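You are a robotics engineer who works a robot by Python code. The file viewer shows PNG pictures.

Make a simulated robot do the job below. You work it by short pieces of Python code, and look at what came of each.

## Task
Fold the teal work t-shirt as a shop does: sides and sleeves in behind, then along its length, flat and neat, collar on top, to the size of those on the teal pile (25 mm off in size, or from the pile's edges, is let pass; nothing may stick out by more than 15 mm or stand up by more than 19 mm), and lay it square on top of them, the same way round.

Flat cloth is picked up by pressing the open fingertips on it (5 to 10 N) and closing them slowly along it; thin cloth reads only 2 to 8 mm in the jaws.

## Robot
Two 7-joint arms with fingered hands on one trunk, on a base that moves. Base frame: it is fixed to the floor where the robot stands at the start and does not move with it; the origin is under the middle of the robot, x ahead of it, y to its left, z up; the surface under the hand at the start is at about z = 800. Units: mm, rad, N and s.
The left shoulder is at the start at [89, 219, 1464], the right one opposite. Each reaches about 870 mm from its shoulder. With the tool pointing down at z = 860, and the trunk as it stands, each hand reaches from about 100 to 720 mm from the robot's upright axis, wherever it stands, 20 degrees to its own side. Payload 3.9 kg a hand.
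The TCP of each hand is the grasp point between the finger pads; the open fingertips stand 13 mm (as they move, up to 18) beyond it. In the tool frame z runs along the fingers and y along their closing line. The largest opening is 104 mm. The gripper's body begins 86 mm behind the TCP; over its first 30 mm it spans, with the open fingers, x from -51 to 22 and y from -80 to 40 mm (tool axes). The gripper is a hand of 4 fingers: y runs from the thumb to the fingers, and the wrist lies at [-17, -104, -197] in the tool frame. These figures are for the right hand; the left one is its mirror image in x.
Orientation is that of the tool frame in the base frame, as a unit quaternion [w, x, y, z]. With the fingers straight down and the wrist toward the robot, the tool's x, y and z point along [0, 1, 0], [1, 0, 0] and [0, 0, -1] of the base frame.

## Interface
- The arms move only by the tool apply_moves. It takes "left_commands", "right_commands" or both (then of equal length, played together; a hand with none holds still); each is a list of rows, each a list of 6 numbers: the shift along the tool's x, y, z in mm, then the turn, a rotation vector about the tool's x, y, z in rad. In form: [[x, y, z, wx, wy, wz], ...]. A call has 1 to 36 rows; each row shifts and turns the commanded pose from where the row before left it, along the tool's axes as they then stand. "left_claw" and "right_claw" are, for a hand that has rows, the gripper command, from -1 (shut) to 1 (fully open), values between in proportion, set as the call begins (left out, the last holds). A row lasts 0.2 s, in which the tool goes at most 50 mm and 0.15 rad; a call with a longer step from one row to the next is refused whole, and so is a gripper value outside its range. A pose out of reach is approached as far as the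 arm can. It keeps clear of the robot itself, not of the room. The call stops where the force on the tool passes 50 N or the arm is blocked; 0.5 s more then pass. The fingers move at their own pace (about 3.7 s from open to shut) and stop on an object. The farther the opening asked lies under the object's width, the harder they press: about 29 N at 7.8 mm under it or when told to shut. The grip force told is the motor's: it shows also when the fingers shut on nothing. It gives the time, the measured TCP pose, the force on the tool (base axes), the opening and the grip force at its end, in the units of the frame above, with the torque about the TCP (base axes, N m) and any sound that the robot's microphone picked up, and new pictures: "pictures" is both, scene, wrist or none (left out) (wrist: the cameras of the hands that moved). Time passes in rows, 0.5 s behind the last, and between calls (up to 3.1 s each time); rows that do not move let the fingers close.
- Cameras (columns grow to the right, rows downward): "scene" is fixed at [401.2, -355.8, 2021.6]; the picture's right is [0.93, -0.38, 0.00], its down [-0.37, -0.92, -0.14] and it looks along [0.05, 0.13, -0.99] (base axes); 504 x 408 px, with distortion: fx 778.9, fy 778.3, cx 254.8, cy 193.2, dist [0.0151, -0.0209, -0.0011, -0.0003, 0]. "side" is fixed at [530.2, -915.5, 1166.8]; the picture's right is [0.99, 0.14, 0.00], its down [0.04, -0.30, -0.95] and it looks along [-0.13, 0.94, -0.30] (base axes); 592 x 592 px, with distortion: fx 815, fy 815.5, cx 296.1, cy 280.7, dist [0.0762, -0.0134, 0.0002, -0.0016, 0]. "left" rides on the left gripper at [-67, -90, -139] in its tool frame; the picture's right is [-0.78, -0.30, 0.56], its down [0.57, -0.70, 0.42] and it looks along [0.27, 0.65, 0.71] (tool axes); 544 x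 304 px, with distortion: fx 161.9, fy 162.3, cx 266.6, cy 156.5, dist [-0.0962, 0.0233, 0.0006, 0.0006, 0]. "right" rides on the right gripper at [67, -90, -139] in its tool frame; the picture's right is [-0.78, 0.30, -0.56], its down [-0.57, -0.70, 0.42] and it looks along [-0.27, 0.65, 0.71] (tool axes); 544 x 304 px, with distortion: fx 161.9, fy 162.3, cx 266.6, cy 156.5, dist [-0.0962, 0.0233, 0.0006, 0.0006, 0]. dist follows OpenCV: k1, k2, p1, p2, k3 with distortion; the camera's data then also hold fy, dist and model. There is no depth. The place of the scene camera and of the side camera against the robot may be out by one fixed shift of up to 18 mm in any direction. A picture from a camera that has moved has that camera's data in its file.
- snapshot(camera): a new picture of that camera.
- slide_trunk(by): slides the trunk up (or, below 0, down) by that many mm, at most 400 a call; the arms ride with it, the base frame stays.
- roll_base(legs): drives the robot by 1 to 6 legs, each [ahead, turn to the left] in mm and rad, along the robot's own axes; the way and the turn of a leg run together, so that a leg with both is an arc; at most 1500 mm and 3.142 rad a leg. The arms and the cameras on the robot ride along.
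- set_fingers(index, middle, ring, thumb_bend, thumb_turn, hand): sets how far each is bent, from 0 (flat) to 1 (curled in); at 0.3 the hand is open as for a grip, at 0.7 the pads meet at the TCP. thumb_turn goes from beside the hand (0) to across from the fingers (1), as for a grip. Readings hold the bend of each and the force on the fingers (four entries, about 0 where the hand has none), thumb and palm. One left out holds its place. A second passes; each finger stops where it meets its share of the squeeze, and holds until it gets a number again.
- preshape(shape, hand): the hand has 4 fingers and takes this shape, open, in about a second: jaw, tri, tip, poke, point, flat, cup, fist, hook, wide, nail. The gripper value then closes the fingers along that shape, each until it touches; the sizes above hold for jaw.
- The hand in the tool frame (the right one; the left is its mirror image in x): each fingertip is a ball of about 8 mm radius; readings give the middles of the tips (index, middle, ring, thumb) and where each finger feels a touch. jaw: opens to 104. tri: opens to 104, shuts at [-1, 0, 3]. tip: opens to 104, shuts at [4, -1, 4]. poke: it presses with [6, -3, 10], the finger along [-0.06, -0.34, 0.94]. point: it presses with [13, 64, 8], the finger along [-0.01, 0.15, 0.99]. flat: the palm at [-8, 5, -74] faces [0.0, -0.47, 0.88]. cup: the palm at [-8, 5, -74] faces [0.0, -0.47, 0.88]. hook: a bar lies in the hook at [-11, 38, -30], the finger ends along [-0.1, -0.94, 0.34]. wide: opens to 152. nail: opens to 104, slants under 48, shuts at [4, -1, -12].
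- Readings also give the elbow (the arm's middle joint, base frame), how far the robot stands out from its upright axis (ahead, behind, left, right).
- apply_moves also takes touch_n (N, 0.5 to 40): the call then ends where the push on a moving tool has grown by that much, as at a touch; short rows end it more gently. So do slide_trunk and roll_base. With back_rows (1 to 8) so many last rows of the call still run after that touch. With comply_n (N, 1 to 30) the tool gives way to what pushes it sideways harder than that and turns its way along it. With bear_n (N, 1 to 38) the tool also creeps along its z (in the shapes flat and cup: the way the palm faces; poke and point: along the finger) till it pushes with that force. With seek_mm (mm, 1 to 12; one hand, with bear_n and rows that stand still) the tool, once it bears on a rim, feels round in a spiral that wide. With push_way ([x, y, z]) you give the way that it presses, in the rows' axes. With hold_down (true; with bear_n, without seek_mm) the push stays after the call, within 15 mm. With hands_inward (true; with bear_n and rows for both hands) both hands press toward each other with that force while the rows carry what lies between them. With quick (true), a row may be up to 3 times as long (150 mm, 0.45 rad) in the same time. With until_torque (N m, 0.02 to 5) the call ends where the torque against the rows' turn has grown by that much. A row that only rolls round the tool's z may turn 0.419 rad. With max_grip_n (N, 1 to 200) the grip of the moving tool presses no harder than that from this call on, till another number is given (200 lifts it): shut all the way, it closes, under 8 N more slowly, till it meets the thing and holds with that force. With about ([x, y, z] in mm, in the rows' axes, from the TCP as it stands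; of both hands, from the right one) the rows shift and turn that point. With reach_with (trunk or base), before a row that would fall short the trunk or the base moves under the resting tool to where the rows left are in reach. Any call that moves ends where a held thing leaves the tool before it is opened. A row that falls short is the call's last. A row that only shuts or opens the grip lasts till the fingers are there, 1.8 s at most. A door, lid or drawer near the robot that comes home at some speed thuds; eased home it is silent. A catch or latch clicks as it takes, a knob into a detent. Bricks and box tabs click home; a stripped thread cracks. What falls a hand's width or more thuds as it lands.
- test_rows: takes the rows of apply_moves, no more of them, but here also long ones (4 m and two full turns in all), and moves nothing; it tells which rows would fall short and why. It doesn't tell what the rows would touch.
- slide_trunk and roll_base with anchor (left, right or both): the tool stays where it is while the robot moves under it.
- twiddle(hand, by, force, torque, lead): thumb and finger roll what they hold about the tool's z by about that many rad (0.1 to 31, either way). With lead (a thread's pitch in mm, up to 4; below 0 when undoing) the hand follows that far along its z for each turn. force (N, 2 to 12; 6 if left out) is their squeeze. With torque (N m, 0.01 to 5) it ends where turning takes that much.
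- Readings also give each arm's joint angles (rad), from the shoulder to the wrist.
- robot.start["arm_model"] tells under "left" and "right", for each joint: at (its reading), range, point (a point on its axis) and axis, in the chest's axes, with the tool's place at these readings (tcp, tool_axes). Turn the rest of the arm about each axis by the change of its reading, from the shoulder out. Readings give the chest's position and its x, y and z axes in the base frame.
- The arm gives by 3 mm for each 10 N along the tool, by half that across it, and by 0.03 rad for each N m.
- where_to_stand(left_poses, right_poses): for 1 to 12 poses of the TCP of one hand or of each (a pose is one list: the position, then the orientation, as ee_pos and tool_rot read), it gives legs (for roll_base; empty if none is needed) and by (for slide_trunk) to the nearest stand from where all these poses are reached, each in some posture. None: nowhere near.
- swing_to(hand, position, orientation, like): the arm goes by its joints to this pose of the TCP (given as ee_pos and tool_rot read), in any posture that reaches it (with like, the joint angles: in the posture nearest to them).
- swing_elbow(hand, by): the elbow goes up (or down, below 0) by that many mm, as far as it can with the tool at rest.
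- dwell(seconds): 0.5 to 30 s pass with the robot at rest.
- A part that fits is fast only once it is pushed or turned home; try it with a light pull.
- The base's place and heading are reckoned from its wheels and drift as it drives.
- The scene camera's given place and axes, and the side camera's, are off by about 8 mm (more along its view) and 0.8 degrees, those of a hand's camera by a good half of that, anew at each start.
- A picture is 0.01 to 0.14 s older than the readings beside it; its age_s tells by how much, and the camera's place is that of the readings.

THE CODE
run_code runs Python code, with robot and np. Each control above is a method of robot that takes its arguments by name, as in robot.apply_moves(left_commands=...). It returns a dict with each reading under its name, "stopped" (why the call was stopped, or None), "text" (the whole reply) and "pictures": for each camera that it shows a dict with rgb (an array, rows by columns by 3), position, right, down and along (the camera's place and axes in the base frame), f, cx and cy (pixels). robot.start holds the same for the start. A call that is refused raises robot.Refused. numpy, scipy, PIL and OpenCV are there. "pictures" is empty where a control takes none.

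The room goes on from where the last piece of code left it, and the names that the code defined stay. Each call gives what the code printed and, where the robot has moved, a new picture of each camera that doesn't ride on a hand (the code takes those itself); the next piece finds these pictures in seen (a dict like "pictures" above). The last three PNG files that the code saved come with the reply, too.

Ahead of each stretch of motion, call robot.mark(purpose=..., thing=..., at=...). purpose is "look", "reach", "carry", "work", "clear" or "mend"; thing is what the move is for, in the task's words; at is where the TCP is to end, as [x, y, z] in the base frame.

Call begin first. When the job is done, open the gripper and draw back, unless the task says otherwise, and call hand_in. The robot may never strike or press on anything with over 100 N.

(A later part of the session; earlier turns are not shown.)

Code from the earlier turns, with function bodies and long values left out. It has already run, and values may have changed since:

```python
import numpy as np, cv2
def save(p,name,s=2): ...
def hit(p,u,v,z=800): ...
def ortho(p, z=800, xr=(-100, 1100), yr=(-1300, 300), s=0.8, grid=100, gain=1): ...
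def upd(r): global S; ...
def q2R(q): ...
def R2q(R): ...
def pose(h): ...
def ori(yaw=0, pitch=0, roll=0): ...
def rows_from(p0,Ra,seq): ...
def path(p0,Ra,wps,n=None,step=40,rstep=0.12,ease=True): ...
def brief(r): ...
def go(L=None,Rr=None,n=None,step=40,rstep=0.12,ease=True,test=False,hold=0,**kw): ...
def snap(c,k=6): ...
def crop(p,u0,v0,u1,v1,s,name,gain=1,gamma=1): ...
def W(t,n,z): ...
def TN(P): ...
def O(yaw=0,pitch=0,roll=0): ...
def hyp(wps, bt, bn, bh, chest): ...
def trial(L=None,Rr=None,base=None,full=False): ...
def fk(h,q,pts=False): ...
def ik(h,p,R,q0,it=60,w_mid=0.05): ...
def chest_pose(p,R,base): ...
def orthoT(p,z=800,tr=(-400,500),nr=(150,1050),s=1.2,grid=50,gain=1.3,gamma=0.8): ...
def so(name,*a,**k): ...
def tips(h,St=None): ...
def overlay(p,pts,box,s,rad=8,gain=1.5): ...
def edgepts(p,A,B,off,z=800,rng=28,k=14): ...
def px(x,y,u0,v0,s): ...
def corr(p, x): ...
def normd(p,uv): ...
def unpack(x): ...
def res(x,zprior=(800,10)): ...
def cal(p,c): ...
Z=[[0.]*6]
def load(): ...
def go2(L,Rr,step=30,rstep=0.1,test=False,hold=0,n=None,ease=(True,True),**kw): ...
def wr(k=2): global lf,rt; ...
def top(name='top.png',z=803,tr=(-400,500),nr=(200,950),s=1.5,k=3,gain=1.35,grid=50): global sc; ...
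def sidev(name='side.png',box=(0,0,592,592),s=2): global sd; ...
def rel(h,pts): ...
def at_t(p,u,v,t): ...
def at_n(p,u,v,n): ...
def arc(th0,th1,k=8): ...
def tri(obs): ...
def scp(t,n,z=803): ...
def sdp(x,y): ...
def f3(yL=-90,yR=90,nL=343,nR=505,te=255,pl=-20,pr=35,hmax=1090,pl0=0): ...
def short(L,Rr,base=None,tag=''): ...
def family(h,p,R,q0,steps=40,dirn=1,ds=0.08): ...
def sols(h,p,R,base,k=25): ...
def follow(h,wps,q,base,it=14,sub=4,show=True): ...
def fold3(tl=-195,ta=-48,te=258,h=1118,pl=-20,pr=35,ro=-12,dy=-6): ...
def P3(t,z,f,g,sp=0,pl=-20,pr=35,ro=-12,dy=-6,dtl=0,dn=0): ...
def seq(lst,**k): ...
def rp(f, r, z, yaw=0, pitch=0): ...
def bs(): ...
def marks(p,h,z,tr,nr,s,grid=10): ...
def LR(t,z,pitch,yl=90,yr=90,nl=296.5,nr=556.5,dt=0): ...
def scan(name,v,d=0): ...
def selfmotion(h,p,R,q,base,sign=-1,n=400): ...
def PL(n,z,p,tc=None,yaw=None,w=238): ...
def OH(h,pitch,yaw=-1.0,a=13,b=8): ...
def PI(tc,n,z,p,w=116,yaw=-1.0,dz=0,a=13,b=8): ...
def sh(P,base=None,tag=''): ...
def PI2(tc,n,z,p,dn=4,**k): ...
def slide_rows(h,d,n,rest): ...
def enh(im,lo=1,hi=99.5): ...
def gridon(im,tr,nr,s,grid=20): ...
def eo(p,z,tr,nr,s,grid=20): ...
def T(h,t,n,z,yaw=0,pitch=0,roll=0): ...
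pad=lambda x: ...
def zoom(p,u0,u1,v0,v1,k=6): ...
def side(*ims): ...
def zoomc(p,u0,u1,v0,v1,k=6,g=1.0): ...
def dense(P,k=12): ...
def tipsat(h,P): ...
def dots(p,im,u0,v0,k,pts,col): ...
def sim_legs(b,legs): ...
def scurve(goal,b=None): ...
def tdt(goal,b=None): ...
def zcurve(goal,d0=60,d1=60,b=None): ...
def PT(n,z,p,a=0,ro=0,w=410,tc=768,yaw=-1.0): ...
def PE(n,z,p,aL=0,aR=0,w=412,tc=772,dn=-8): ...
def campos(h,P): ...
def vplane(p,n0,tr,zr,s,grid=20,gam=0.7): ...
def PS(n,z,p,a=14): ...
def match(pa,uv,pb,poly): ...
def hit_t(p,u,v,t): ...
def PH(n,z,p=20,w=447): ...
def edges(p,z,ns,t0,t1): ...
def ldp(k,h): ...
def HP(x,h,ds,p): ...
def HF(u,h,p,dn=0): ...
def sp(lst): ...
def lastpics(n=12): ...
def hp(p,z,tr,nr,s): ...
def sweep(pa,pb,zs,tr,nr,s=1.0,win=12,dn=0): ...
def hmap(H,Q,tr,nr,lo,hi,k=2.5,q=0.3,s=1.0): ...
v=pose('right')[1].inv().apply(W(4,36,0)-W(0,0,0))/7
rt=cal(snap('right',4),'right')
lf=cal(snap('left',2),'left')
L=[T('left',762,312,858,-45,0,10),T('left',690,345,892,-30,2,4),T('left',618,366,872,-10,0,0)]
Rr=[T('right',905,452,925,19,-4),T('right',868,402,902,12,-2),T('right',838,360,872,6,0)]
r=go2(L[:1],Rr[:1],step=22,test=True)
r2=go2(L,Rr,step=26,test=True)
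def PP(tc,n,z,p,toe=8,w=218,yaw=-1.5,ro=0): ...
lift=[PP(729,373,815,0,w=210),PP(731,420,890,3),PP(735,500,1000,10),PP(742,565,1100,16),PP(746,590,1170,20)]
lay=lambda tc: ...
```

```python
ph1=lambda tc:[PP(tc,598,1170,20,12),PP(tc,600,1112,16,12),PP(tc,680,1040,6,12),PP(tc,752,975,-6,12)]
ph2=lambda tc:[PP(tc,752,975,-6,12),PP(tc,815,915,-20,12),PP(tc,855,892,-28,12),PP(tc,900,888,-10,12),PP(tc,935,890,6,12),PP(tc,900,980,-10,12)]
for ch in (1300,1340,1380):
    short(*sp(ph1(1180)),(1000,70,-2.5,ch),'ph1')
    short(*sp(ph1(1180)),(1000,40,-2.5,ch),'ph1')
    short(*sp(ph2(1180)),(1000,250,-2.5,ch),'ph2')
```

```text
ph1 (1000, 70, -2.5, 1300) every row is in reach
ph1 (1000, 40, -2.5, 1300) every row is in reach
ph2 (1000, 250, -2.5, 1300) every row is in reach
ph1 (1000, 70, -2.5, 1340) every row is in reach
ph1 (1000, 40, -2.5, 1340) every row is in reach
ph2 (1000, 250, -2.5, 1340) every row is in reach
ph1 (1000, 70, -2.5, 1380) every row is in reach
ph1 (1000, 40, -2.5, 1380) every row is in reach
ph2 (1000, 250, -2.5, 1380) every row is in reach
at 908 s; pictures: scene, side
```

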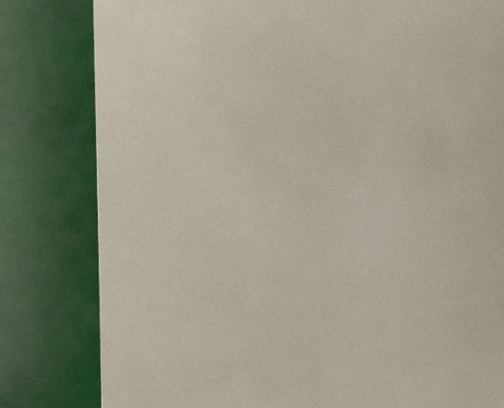

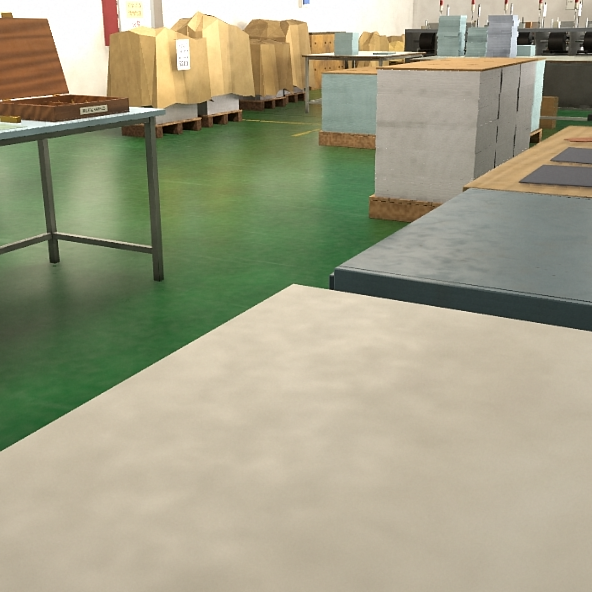

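```python
L=[T('left',624,374,845,-10,0),T('left',624,374,824,-10,0)]
Rr=[T('right',834,371,845,6,0),T('right',834,371,822,6,0)]
go2(L,Rr,step=14)
r=upd(robot.apply_moves(left_commands=Z*6,right_commands=Z*6,bear_n=7));load()
print([TN(x).round(0) for x in tips('left')],[TN(x).round(0) for x in tips('right')])
wr(2)
save(np.hstack([marks(lf,'left',806,(560,740),(280,460),3.5,grid=20),marks(rt,'right',806,(720,900),(280,460),3.5,grid=20)]),'a.png',1)
```

```text
rows 6 stopped None t 910.0
left TN [624.2 374.2 824.5] F [ 0.8 -0.2 -0.8] M [-53.9 -96.   49.8] cop y None cop x None tips z [820.4 820.4 824.4 821.3] w 54.5 [0.0, 0.0, 0.0, 0.0, 0.0, 0.0]
right TN [833.9 371.4 822.1] F [ 0.5 -0.  -0.3] M [-28.4 -75.4  40.1] cop y None cop x None tips z [818.4 817.5 822.3 820.4] w 53.2 [0.0, 0.0, 0.1, 0.1, 0.0, 0.0]
left TN [624.3 374.5 818.5] F [ 1.7 -0.1 -6.4] M [-252.2 -122.7   48.5] cop y 39.4 cop x -19.2 tips z [814.7 815.5 818.7 815. ] w 56.0 [0.0, 0.1, 0.1, 0.0, 0.1, 0.0]
right TN [833.3 372.  816.9] F [-0.5 -0.7 -6.1] M [-222.5  -70.5   49.2] cop y 36.4 cop x -11.5 tips z [811.6 812.7 817.5 814.8] w 53.2 [0.1, 0.1, 0.1, 0.0, 0.1, 0.1]
[array([641., 407., 815.]), array([620., 411., 816.]), array([597., 415., 819.]), array([619., 339., 815.])] [array([819., 405., 812.]), array([840., 407., 813.]), array([863., 410., 817.]), array([838., 337., 815.])]
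at 911 s; pictures: scene, side, wrists.png, a.png
```

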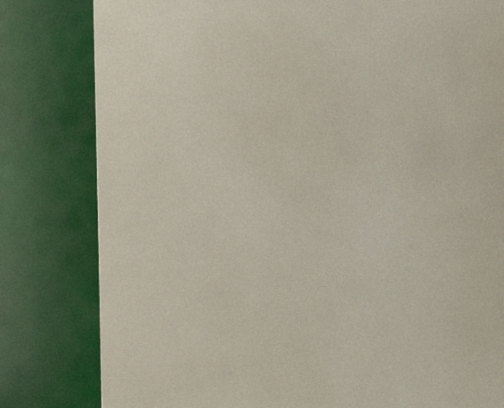

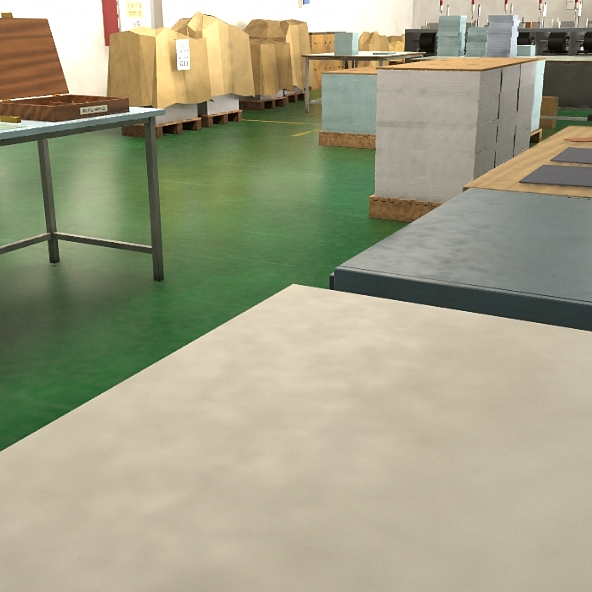

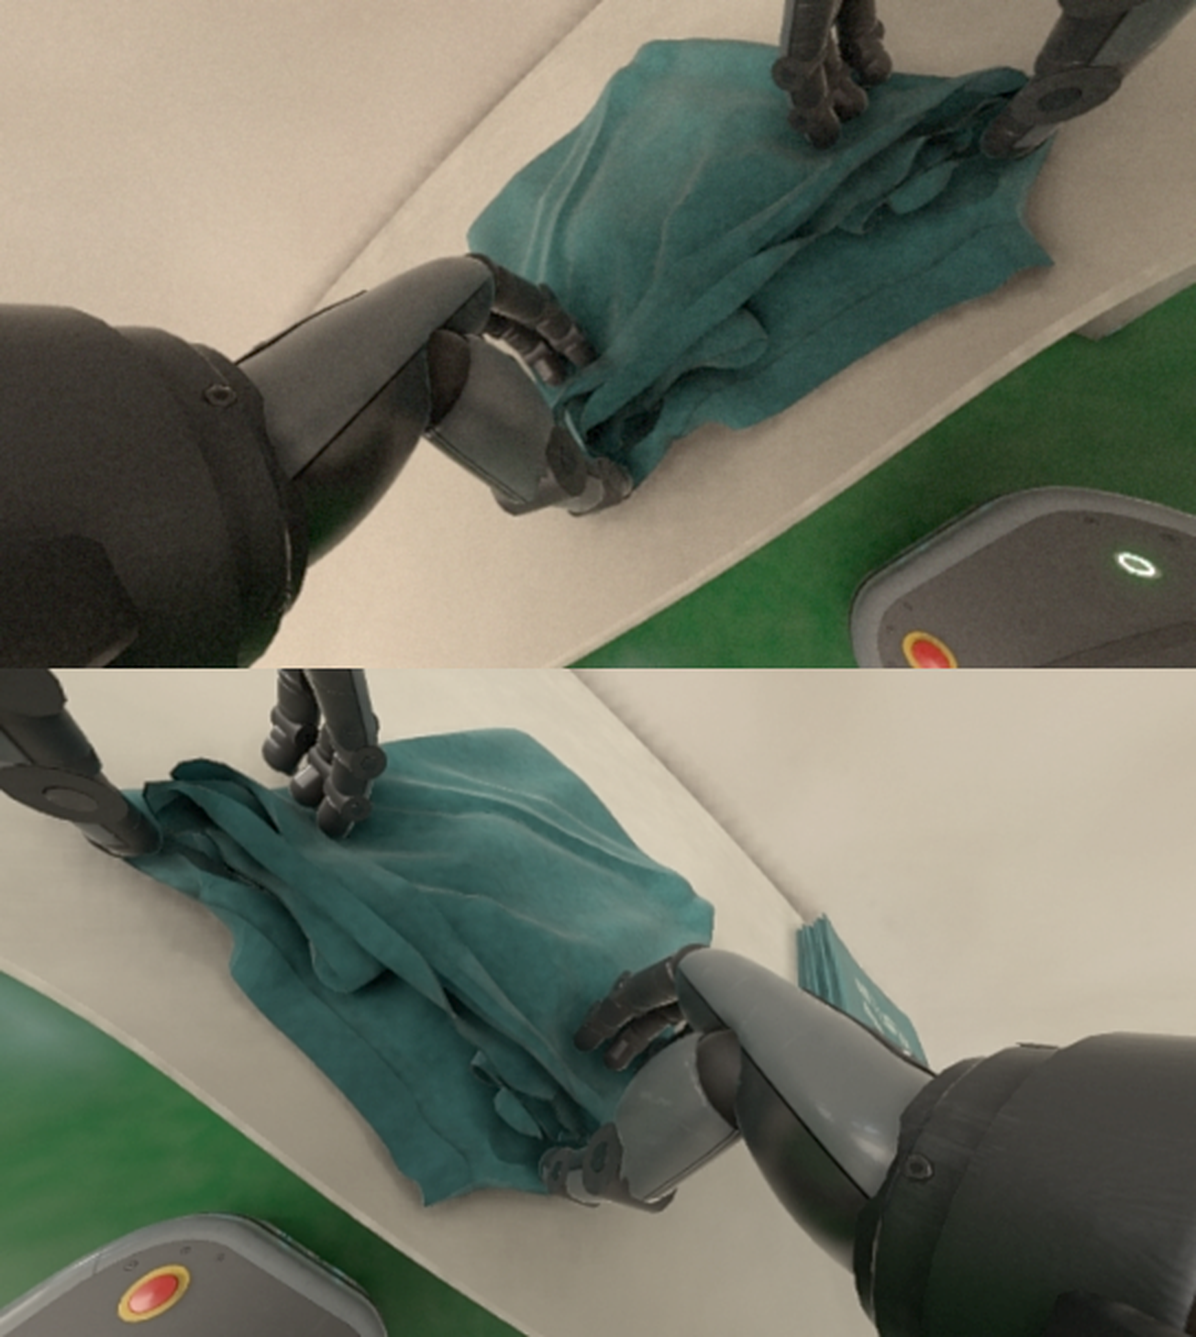

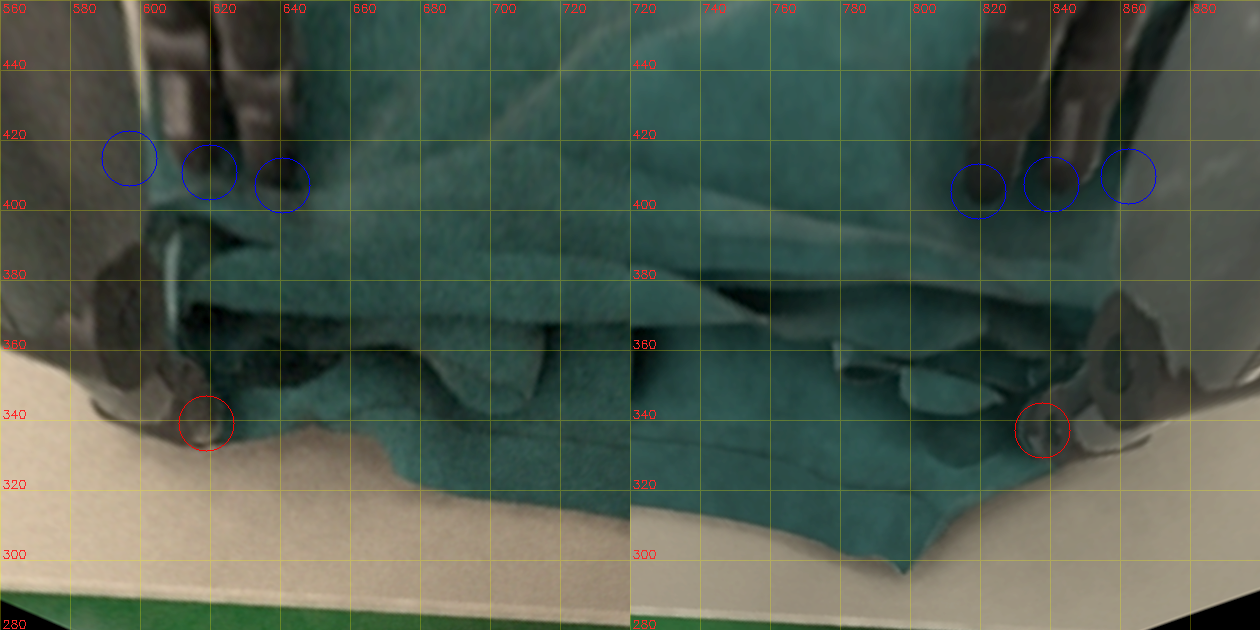

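```python
rl=list((O(-10,0).inv()*O(-10,3)).as_rotvec()/2);rr=list((O(6,0).inv()*O(6,3.5)).as_rotvec()/2)
r=upd(robot.apply_moves(left_commands=[[0,0,0]+rl]*2+Z,right_commands=[[0,0,0]+rr]*2+Z,bear_n=7));load()
r=upd(robot.apply_moves(left_commands=Z*12,right_commands=Z*12,left_claw=-1,right_claw=-1,bear_n=7));load()
robot.mark(purpose='carry',thing='folded t-shirt onto the teal pile',at=list(W(1180,850,892)))
L,Rr=sp([PP(729,380,842,3,8,211,-1),PP(730,418,890,4,8,215,-1)])
go2(L,Rr,step=16,hold=1)
wr(2)
```

```text
left TN [623.9 373.8 817.6] F [ 0.7  0.2 -4.3] M [-213.5 -137.3   80.5] cop y 49.8 cop x -32.0 tips z [815.5 815.8 819.7 812.3] w 55.5 [0.0, 0.0, 0.0, 0.0, 0.0, 0.0]
right TN [833.7 370.9 815. ] F [ 0.1 -0.3 -4.9] M [-123.2  -85.9   33.9] cop y 25.0 cop x -17.4 tips z [813.8 814.4 817.5 810.9] w 54.5 [0.0, 0.0, 0.0, 0.1, 0.0, 0.0]
left TN [624.4 374.8 818.9] F [ 1.2  1.9 -6.8] M [-179.8  -96.5   43.1] cop y 26.5 cop x -14.2 tips z [815.9 816.6 818.8 816.8] w 9.0 [0.0, 0.0, 0.0, 0.1, 0.0, 0.1]
right TN [833.3 371.6 816.4] F [ 1.3  2.2 -7.2] M [-94.  -94.5  53.2] cop y 13.1 cop x -13.2 tips z [811.3 813.7 816.9 813.3] w 3.0 [0.0, 0.0, 0.0, 0.0, 0.0, 0.0]
rows 8 stopped None t 919.6
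left TN [621.3 420.3 886.2] F [ 0.4 -0.1  0.2] M [ -57.3 -132.    62.4] cop y None cop x None tips z [882.8 882.5 886.2 884.7] w 7.8 [0.1, 0.0, 0.0, 0.1, 0.0, 0.0]
right TN [837.9 416.5 886.5] F [ 0.9 -0.1  0.3] M [-36.  -78.9  75.4] cop y None cop x None tips z [881.2 883.9 886.8 883.5] w 2.5 [0.1, 0.0, 0.1, 0.0, 0.0, 0.0]
at 920 s; pictures: scene, side, wrists.png
```

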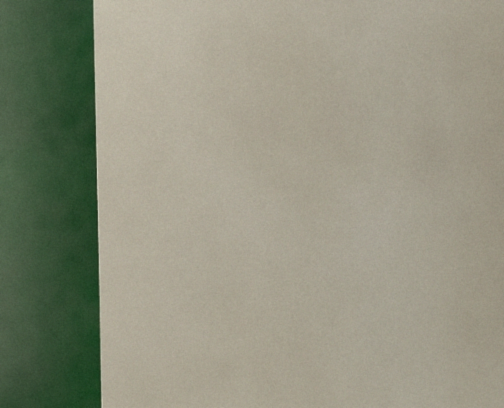

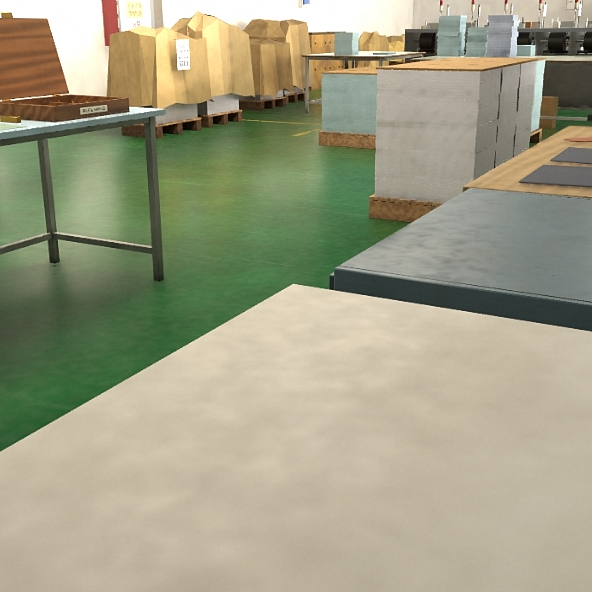

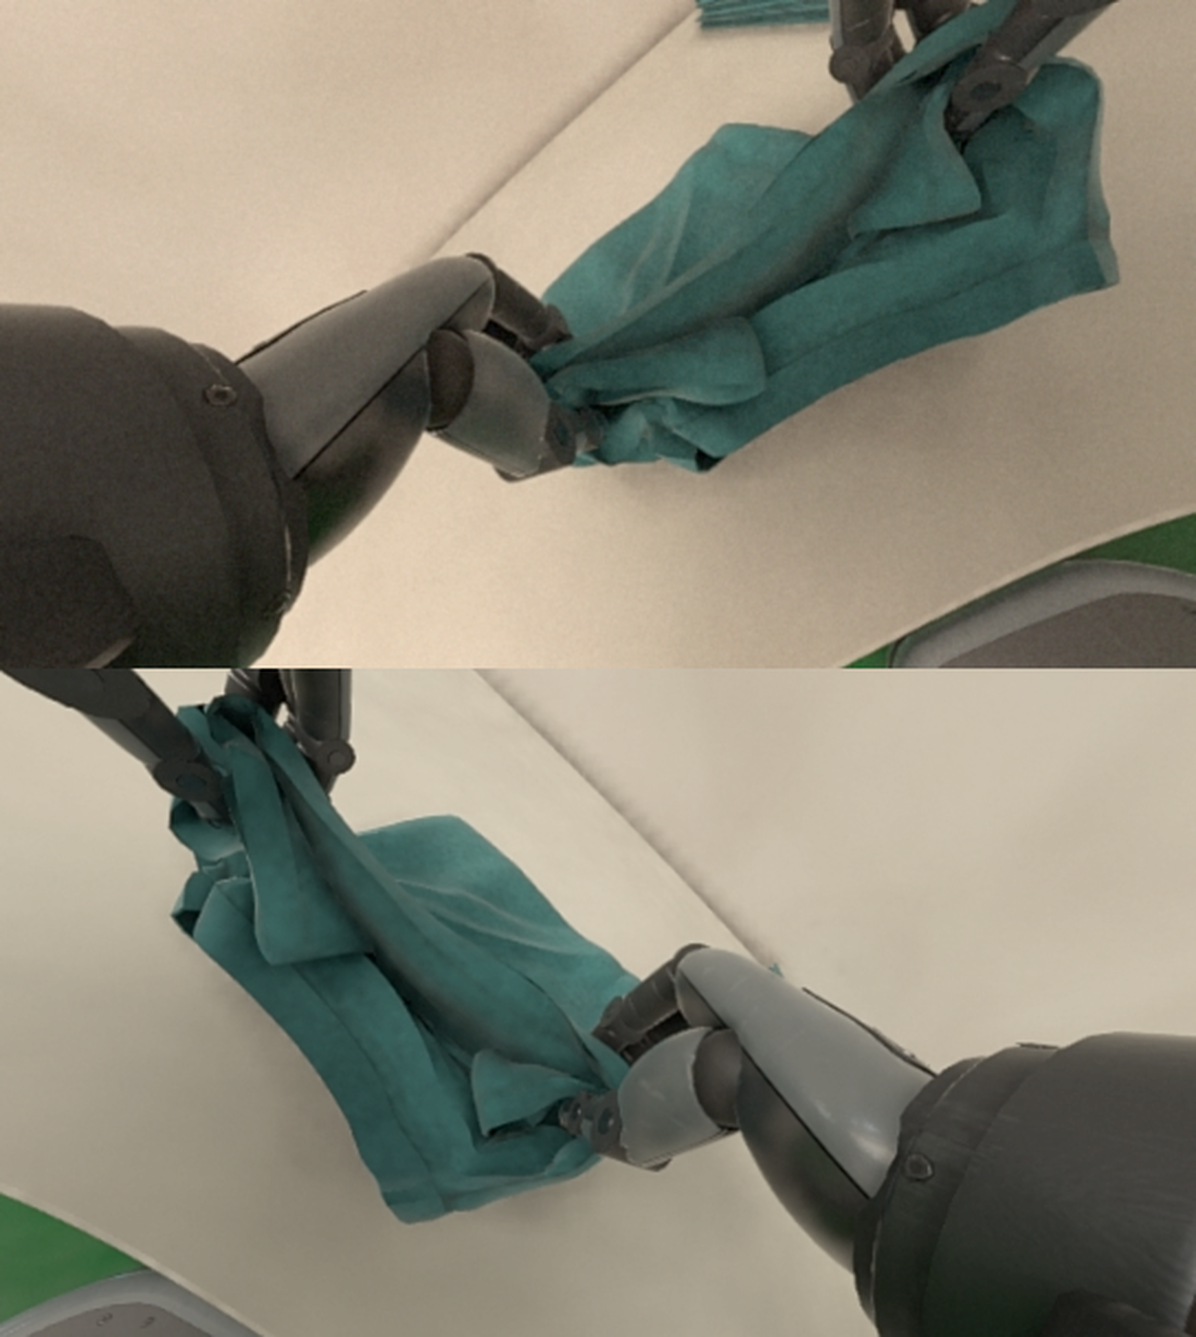

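```python
save(zoomc(lf,370,520,0,150,7),'a.png',1);save(zoomc(rt,60,190,0,150,7),'b.png',1)
print(tri([(lf,(1115/2.2,284/2.2)),(rt,(405/2.2,(1222-669)/2.2))]), tri([(lf,(705/2.2,470/2.2)),(rt,(175/2.2,(915-669)/2.2))]))
```

```text
(array([804.5, 335.6, 849.8]), [0.8, 0.5]) (array([648.6, 373.4, 855.8]), [1.0, 1.2])
at 920 s; pictures: a.png, b.png
```

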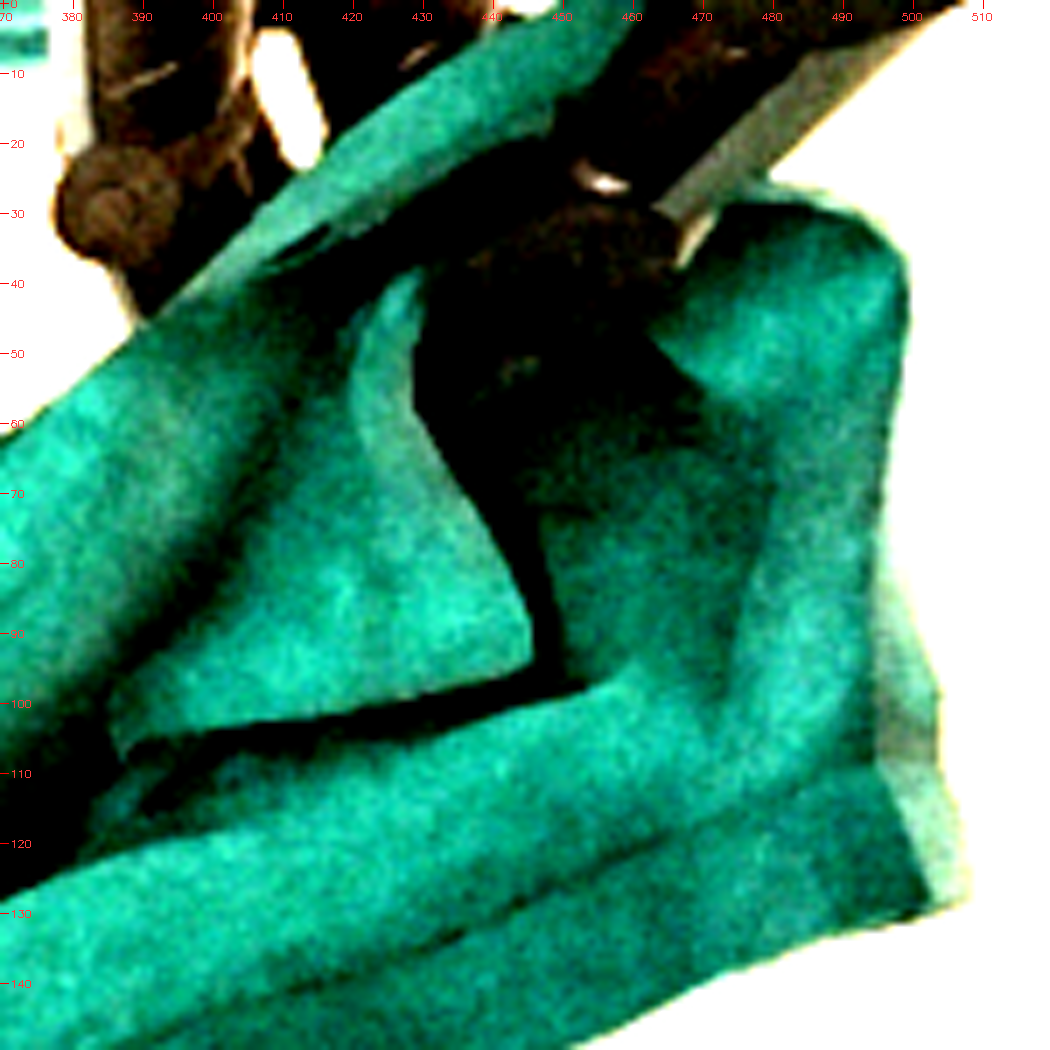

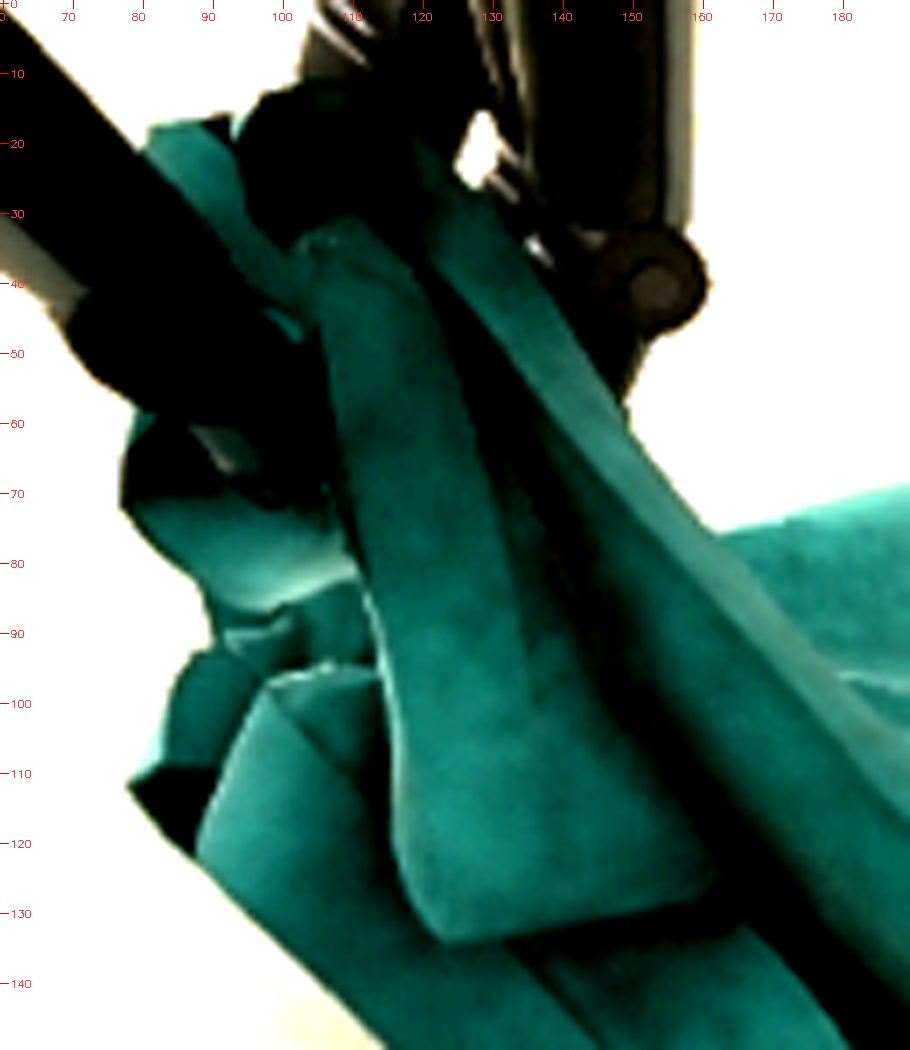

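```python
def BK(h,t,nf,D,p,yaw,zf=815):
    # pose whose fingertip centres stand at n=nf, z=zf with tip-centre distance D
    R=O(yaw,p);off=TN(R.apply([0,D/2,4]))-TN(np.zeros(3))
    return (W(t,nf-off[1],zf-off[2]),R)
for bn in (-150,-200,-250):
  for p in (42,50):
    Ls=[T('left',622,334,826,-9,4),BK('left',622,323,100,10,-9),BK('left',622,323,90,p,-9),BK('left',622,287,20,p,-9),T('left',622,340,900,-9,p-10),T('left',622,430,1050,-9,10),T('left',622,450,1110,-9,5)]
    Rs=[T('right',836,324,826,5,4),BK('right',836,313,100,10,5),BK('right',836,313,90,p,5),BK('right',836,277,20,p,5),T('right',838,332,900,5,p-10),T('right',838,422,1050,5,10),T('right',838,442,1110,5,5)]
    short(Ls,Rs,(775,bn,-2.6,1251),'book p%d'%p)
print(TN(BK('left',622,323,90,42,-9)[0]),TN(BK('left',622,287,20,42,-9)[0]))
```

```text
book p42 (775, -150, -2.6, 1251) every row is in reach
book p50 (775, -150, -2.6, 1251) every row is in reach
book p42 (775, -200, -2.6, 1251) every row is in reach
book p50 (775, -200, -2.6, 1251) every row is in reach
book p42 (775, -250, -2.6, 1251) every row is in reach
book p50 (775, -250, -2.6, 1251) every row is in reach
[622.  287.3 787.9] [622.  277.  811.3]
at 920 s; pictures: scene, side
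```

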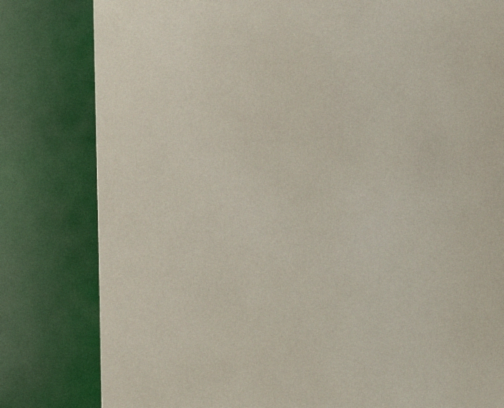

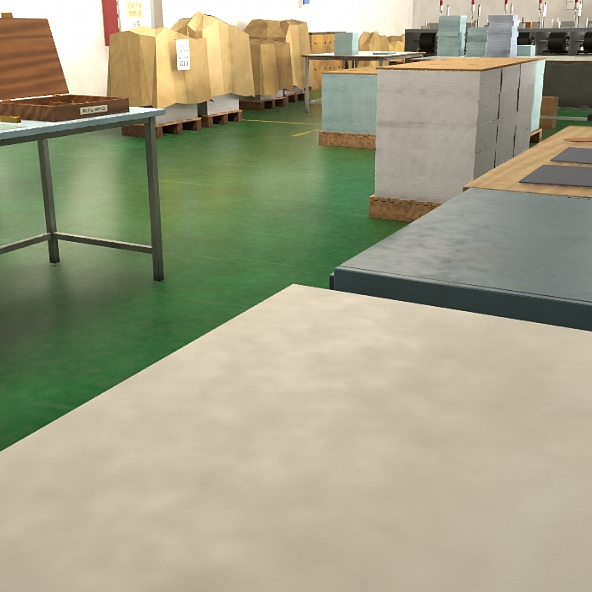

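```python
robot.mark(purpose='mend',thing='grip on the shoulders of the folded t-shirt',at=list(W(622,334,826)))
r=upd(robot.roll_base(legs=[[-170,0]],anchor='both'));brief(r);bs()
L=[T('left',620,350,878,-9,4),T('left',619,335,845,-9,4),T('left',619,334,827,-9,4)]
Rr=[T('right',838,342,878,5,4),T('right',838,326,845,5,4),T('right',838,325,825,5,4)]
r=go2(L,Rr,step=16,test=True)
if 'every row' in r['text']:
    go2(L,Rr,step=16,hold=1)
    wr(2)
    save(np.hstack([marks(lf,'left',800,(560,740),(220,400),3.5,grid=20),marks(rt,'right',800,(720,900),(220,400),3.5,grid=20)]),'a.png',1)
```

```text
stopped: None
left pos [ 190.4 -726.4  884.8] F [0.0, 0.5, -0.1] w 7.8 gf 29.2
right pos [ 115.2 -928.8  885.7] F [0.2, 0.8, -0.2] w 2.5 gf 29.5
base [-429.7, -669.3, -0.385] chest [-426.8, -670.1, 1251.9] t 924.0
base t,n [ 774.3 -181.6] heading -2.6 chest 1251.9
11 every row is in reach
rows 11 stopped None t 927.1
left TN [619.4 333.5 827.9] F [ 0.6 -0.4 -2.2] M [ -57.5 -108.6   42.5] cop y 25.7 cop x -48.6 tips z [824.6 824.4 828.1 826.3] w 7.8 [0.0, 0.1, 0.0, 0.0, 0.0, 0.0]
right TN [838.  324.4 825.5] F [ 0.7  0.1 -0.7] M [ 14.  -68.9  45.3] cop y None cop x None tips z [820.4 822.8 825.5 822.4] w 2.5 [0.1, 0.0, 0.0, 0.1, 0.0, 0.1]
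at 927 s; pictures: scene, side, wrists.png, a.png
```

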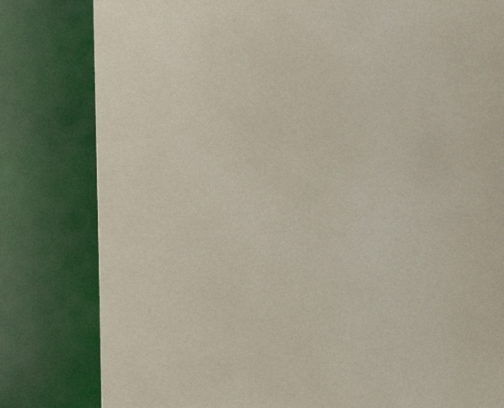

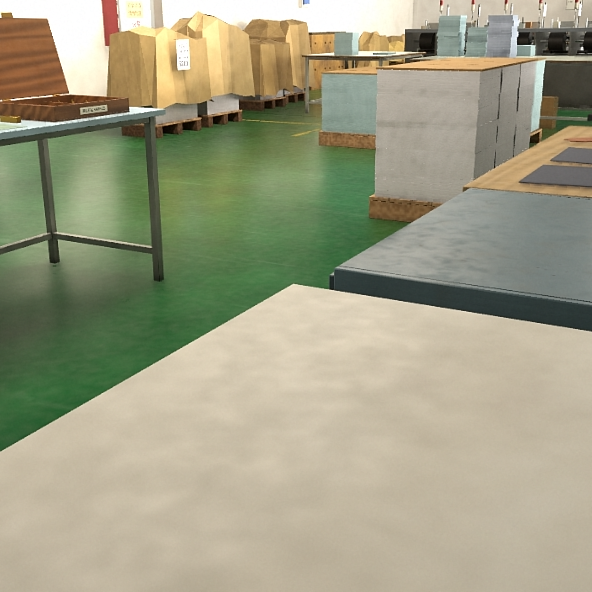

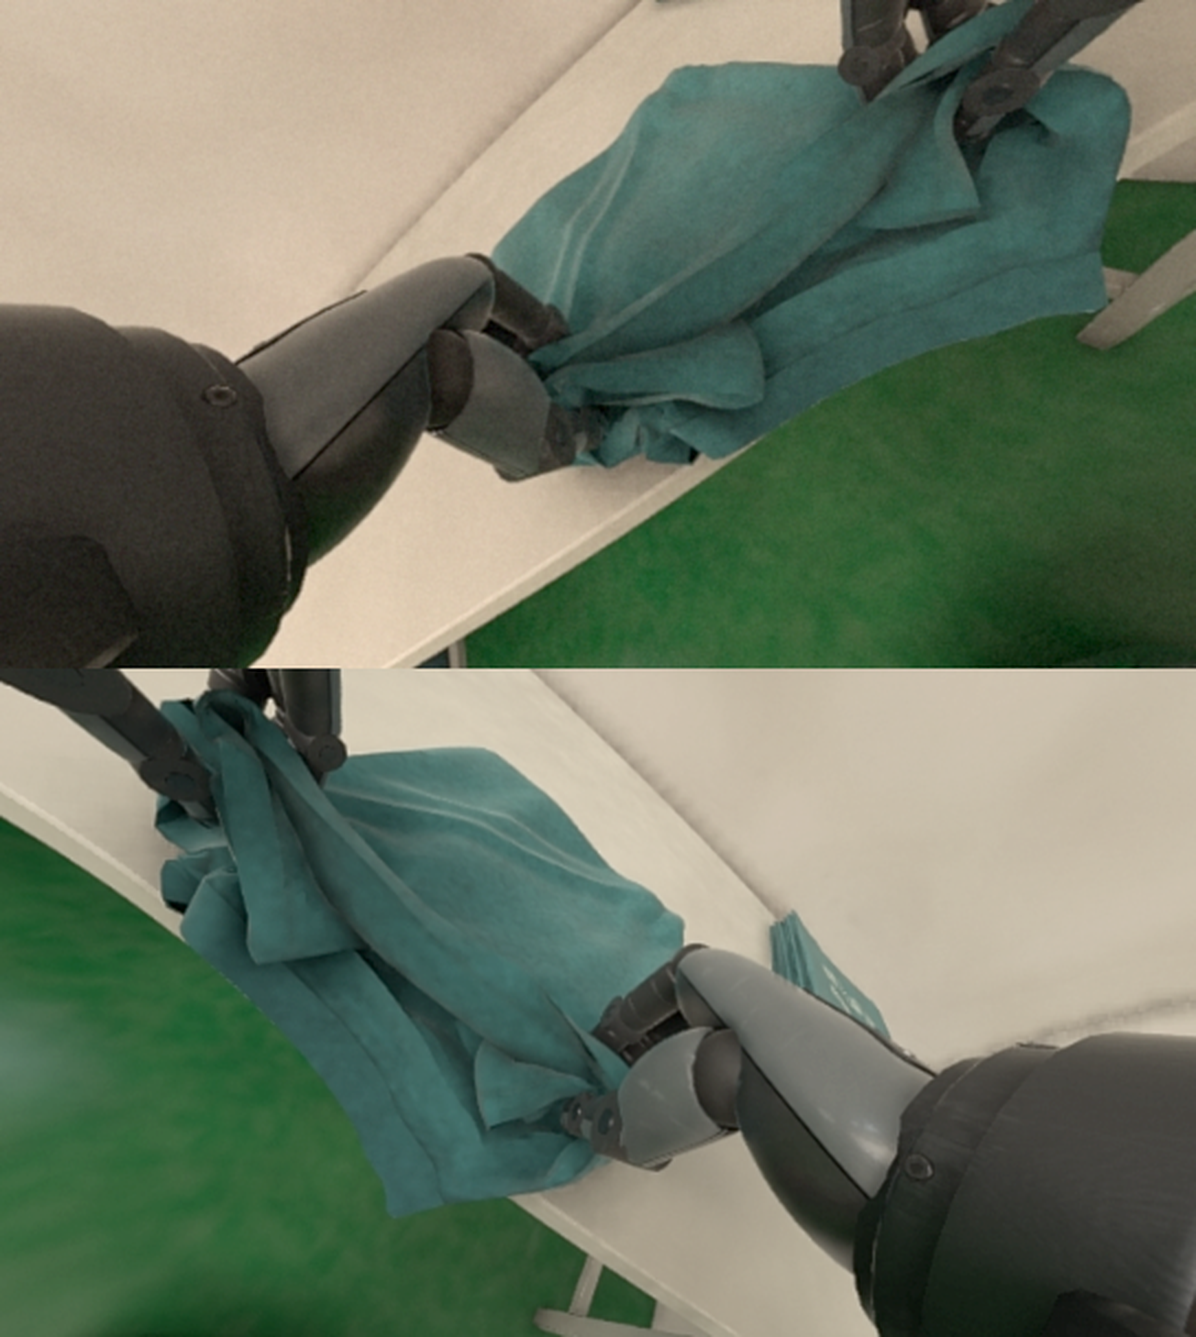

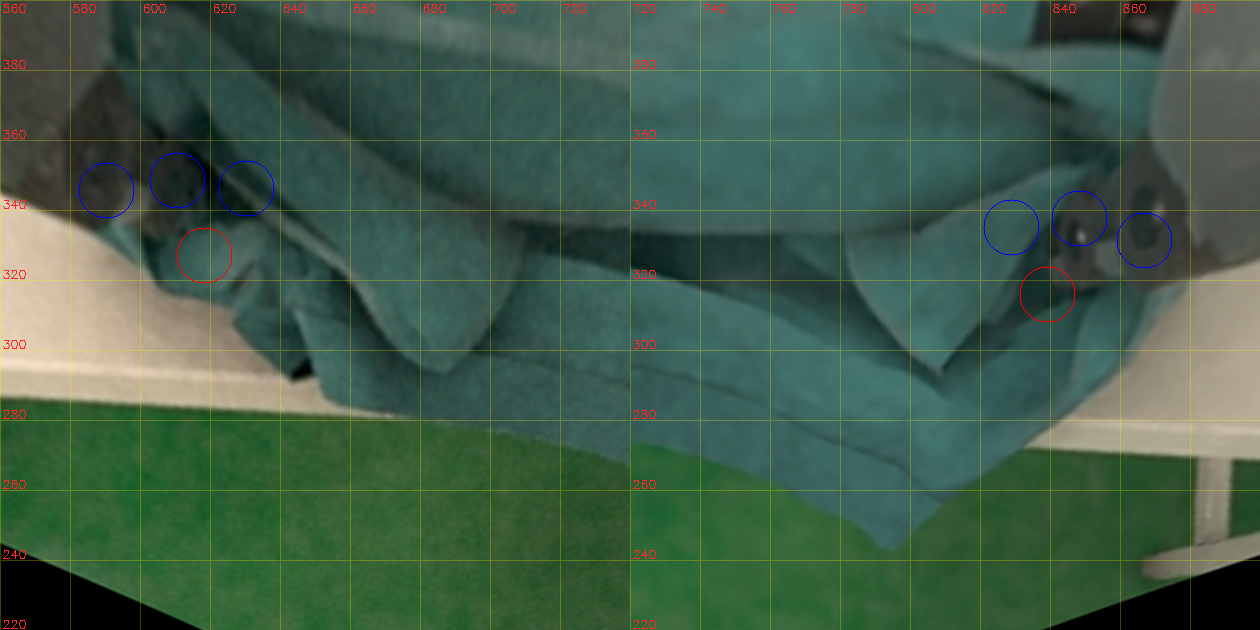

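```python
d=W(0,-26,0)-W(0,0,0)
r=upd(robot.apply_moves(left_commands=Z*3,right_commands=Z*3,bear_n=3.5));load()
r=upd(robot.apply_moves(left_commands=slide_rows('left',d,9,2),right_commands=slide_rows('right',d,9,2),left_claw=0.15,right_claw=0.15,bear_n=3.5));print(r['stopped']);load()
print([TN(x).round(0) for x in tips('left')],[TN(x).round(0) for x in tips('right')])
wr(2)
save(np.hstack([marks(lf,'left',800,(560,740),(220,400),3.5,grid=20),marks(rt,'right',800,(720,900),(220,400),3.5,grid=20)]),'a.png',1)
```

```text
left TN [619.3 333.3 827.5] F [ 0.6 -0.2 -2.6] M [ -30.3 -101.3   53. ] cop y 11.6 cop x -38.6 tips z [824.2 824.  827.7 825.9] w 7.8 [0.1, 0.0, 0.1, 0.1, 0.1, 0.1]
right TN [837.8 324.7 822.5] F [ 0.9 -0.3 -0.7] M [-46.6 -64.3  55.6] cop y None cop x None tips z [817.4 819.8 822.5 819.4] w 2.5 [0.0, 0.0, 0.0, 0.0, 0.1, 0.0]
None
left TN [619.2 308.4 819.2] F [ 0.6  0.4 -1. ] M [-70.2 -91.   53.7] cop y None cop x None tips z [818.3 817.8 821.7 813.5] w 59.0 [0.1, 0.0, 0.1, 0.1, 0.0, 0.0]
right TN [838.  299.3 815.2] F [ 0.3  1.  -2. ] M [-78.  -63.9  15.3] cop y 38.4 cop x -31.4 tips z [814.4 813.7 818.2 809.5] w 59.5 [0.0, 0.0, 0.1, 0.1, 0.1, 0.0]
[array([634., 344., 818.]), array([614., 347., 818.]), array([592., 350., 822.]), array([613., 270., 813.])] [array([825., 337., 814.]), array([845., 339., 814.]), array([867., 341., 818.]), array([842., 261., 809.])]
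at 931 s; pictures: scene, side, wrists.png, a.png
```

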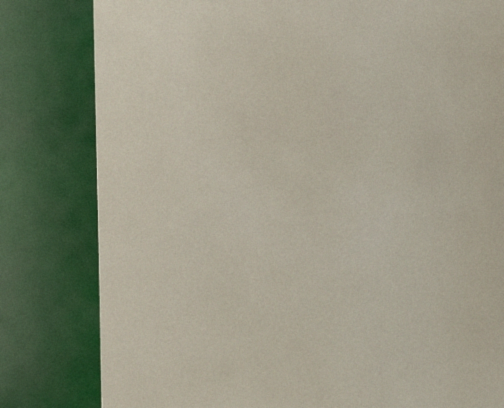

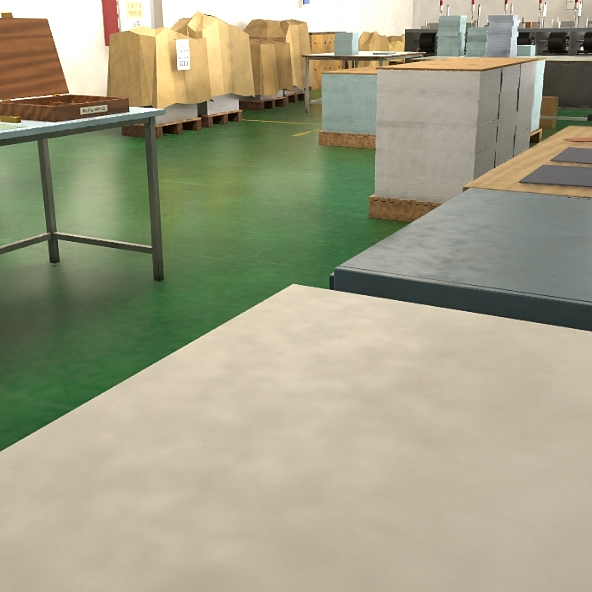

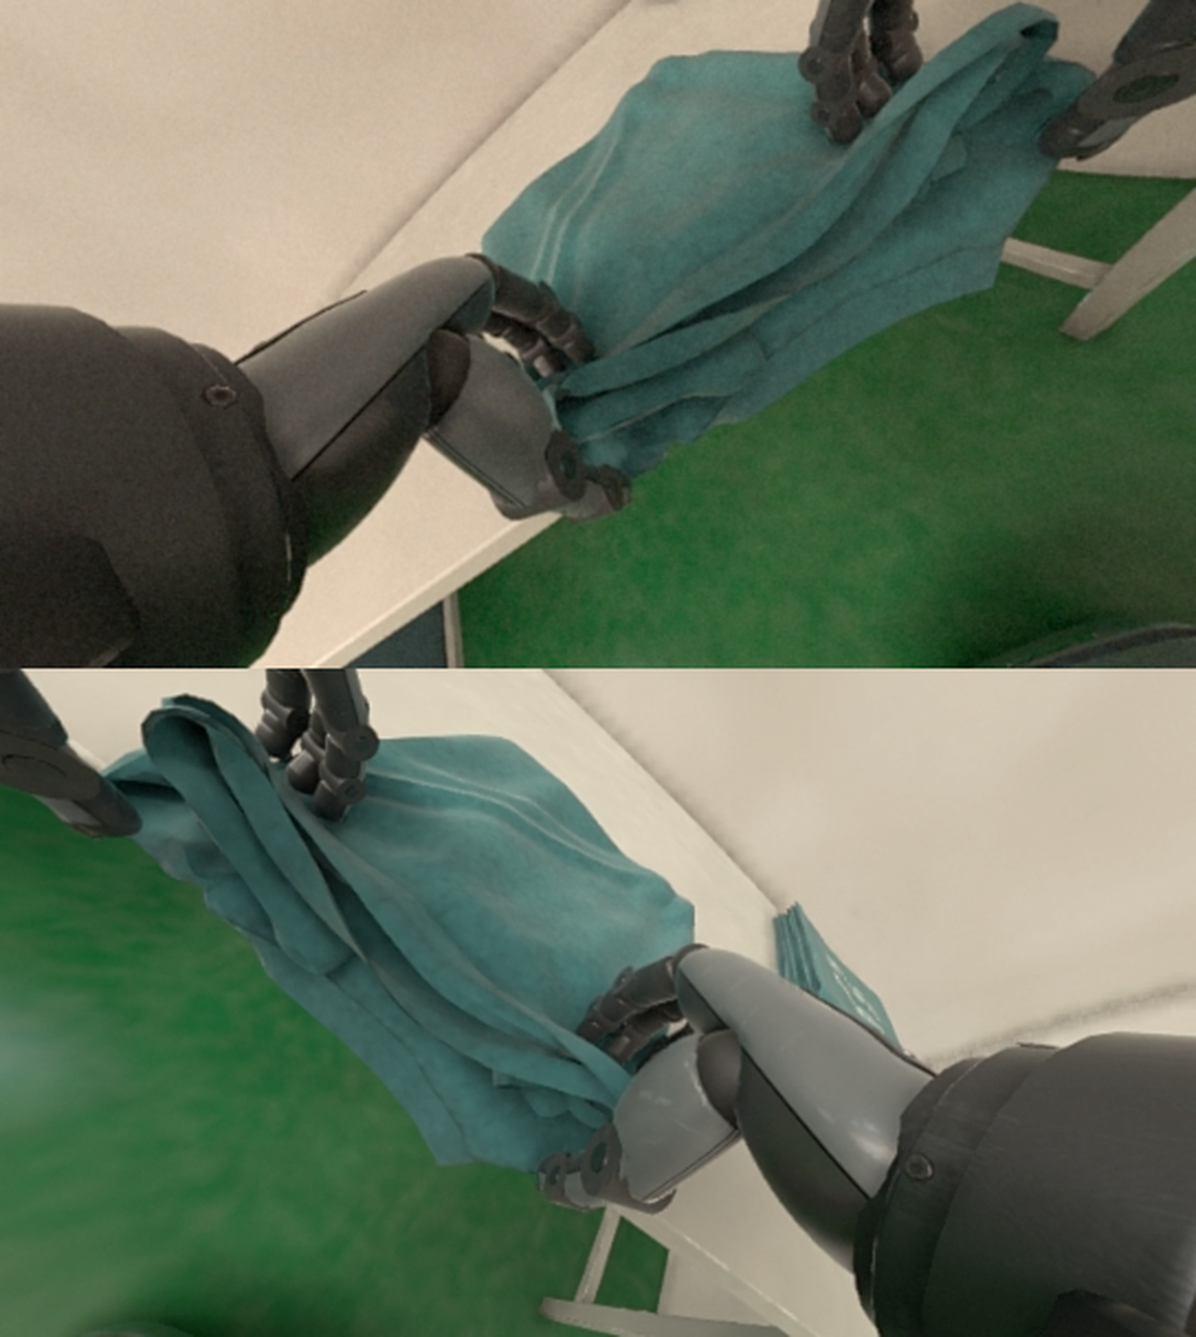

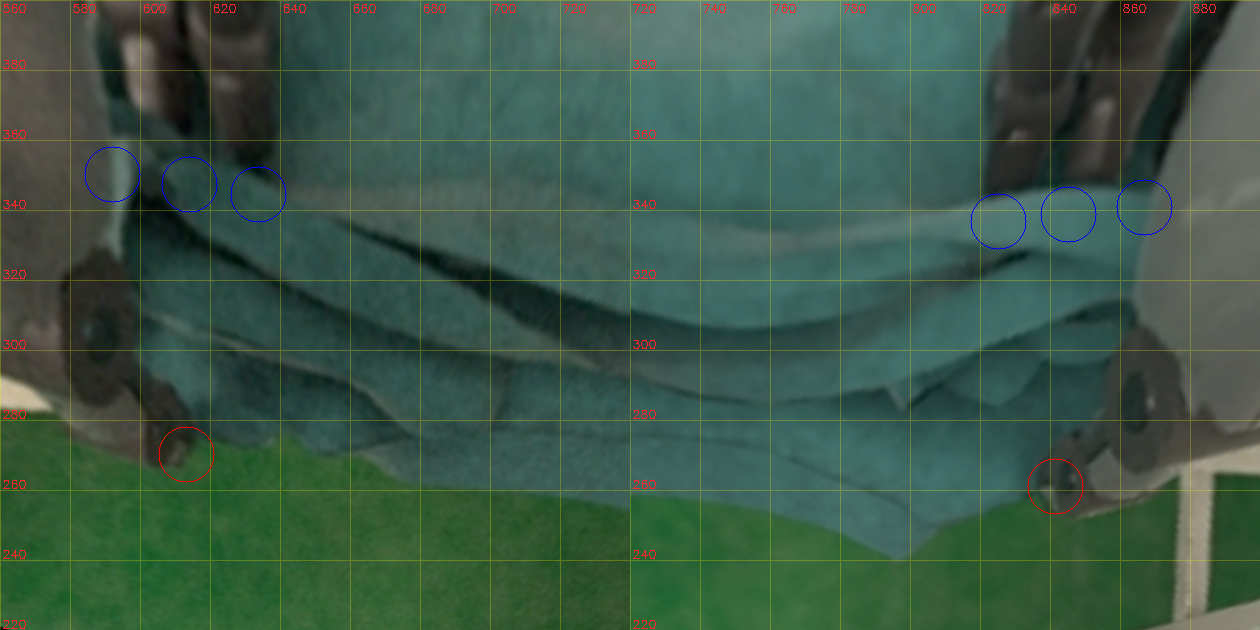

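```python
tl,trr=620,838
L=[BK('left',tl,343,88,6,-8,826),BK('left',tl,337,100,22,-7,827),BK('left',tl,333,100,42,-6,822)]
Rr=[BK('right',trr,335,88,6,4,823),BK('right',trr,328,100,22,3,824),BK('right',trr,323,100,42,2,819)]
r=go2(L,Rr,step=14,rstep=0.08,test=True)
if 'every row' in r['text']:
    go2(L,Rr,step=14,rstep=0.08,left_claw=0.62,right_claw=0.62,hold=1)
    print([TN(x).round(0) for x in tips('left')],[TN(x).round(0) for x in tips('right')])
    wr(2)
```

```text
11 every row is in reach
rows 11 stopped None t 934.0
left TN [620.4 292.8 791. ] F [ 0.8  0.4 -0.3] M [ -66.1 -151.2   65.3] cop y None cop x None tips z [821.6 821.9 824.4 754.7] w 83.5 [0.1, 0.0, 0.0, 0.0, 0.0, 0.1]
right TN [837.5 282.8 787.8] F [ 0.7  0.4 -0.3] M [ -53.  -100.2   58. ] cop y None cop x None tips z [818.2 818.8 819.2 751.5] w 82.8 [0.0, 0.0, 0.0, 0.0, 0.0, 0.0]
[array([636., 332., 822.]), array([614., 334., 822.]), array([590., 333., 824.]), array([616., 257., 755.])] [array([824., 322., 818.]), array([847., 323., 819.]), array([870., 322., 819.]), array([839., 247., 752.])]
at 934 s; pictures: scene, side, wrists.png
```

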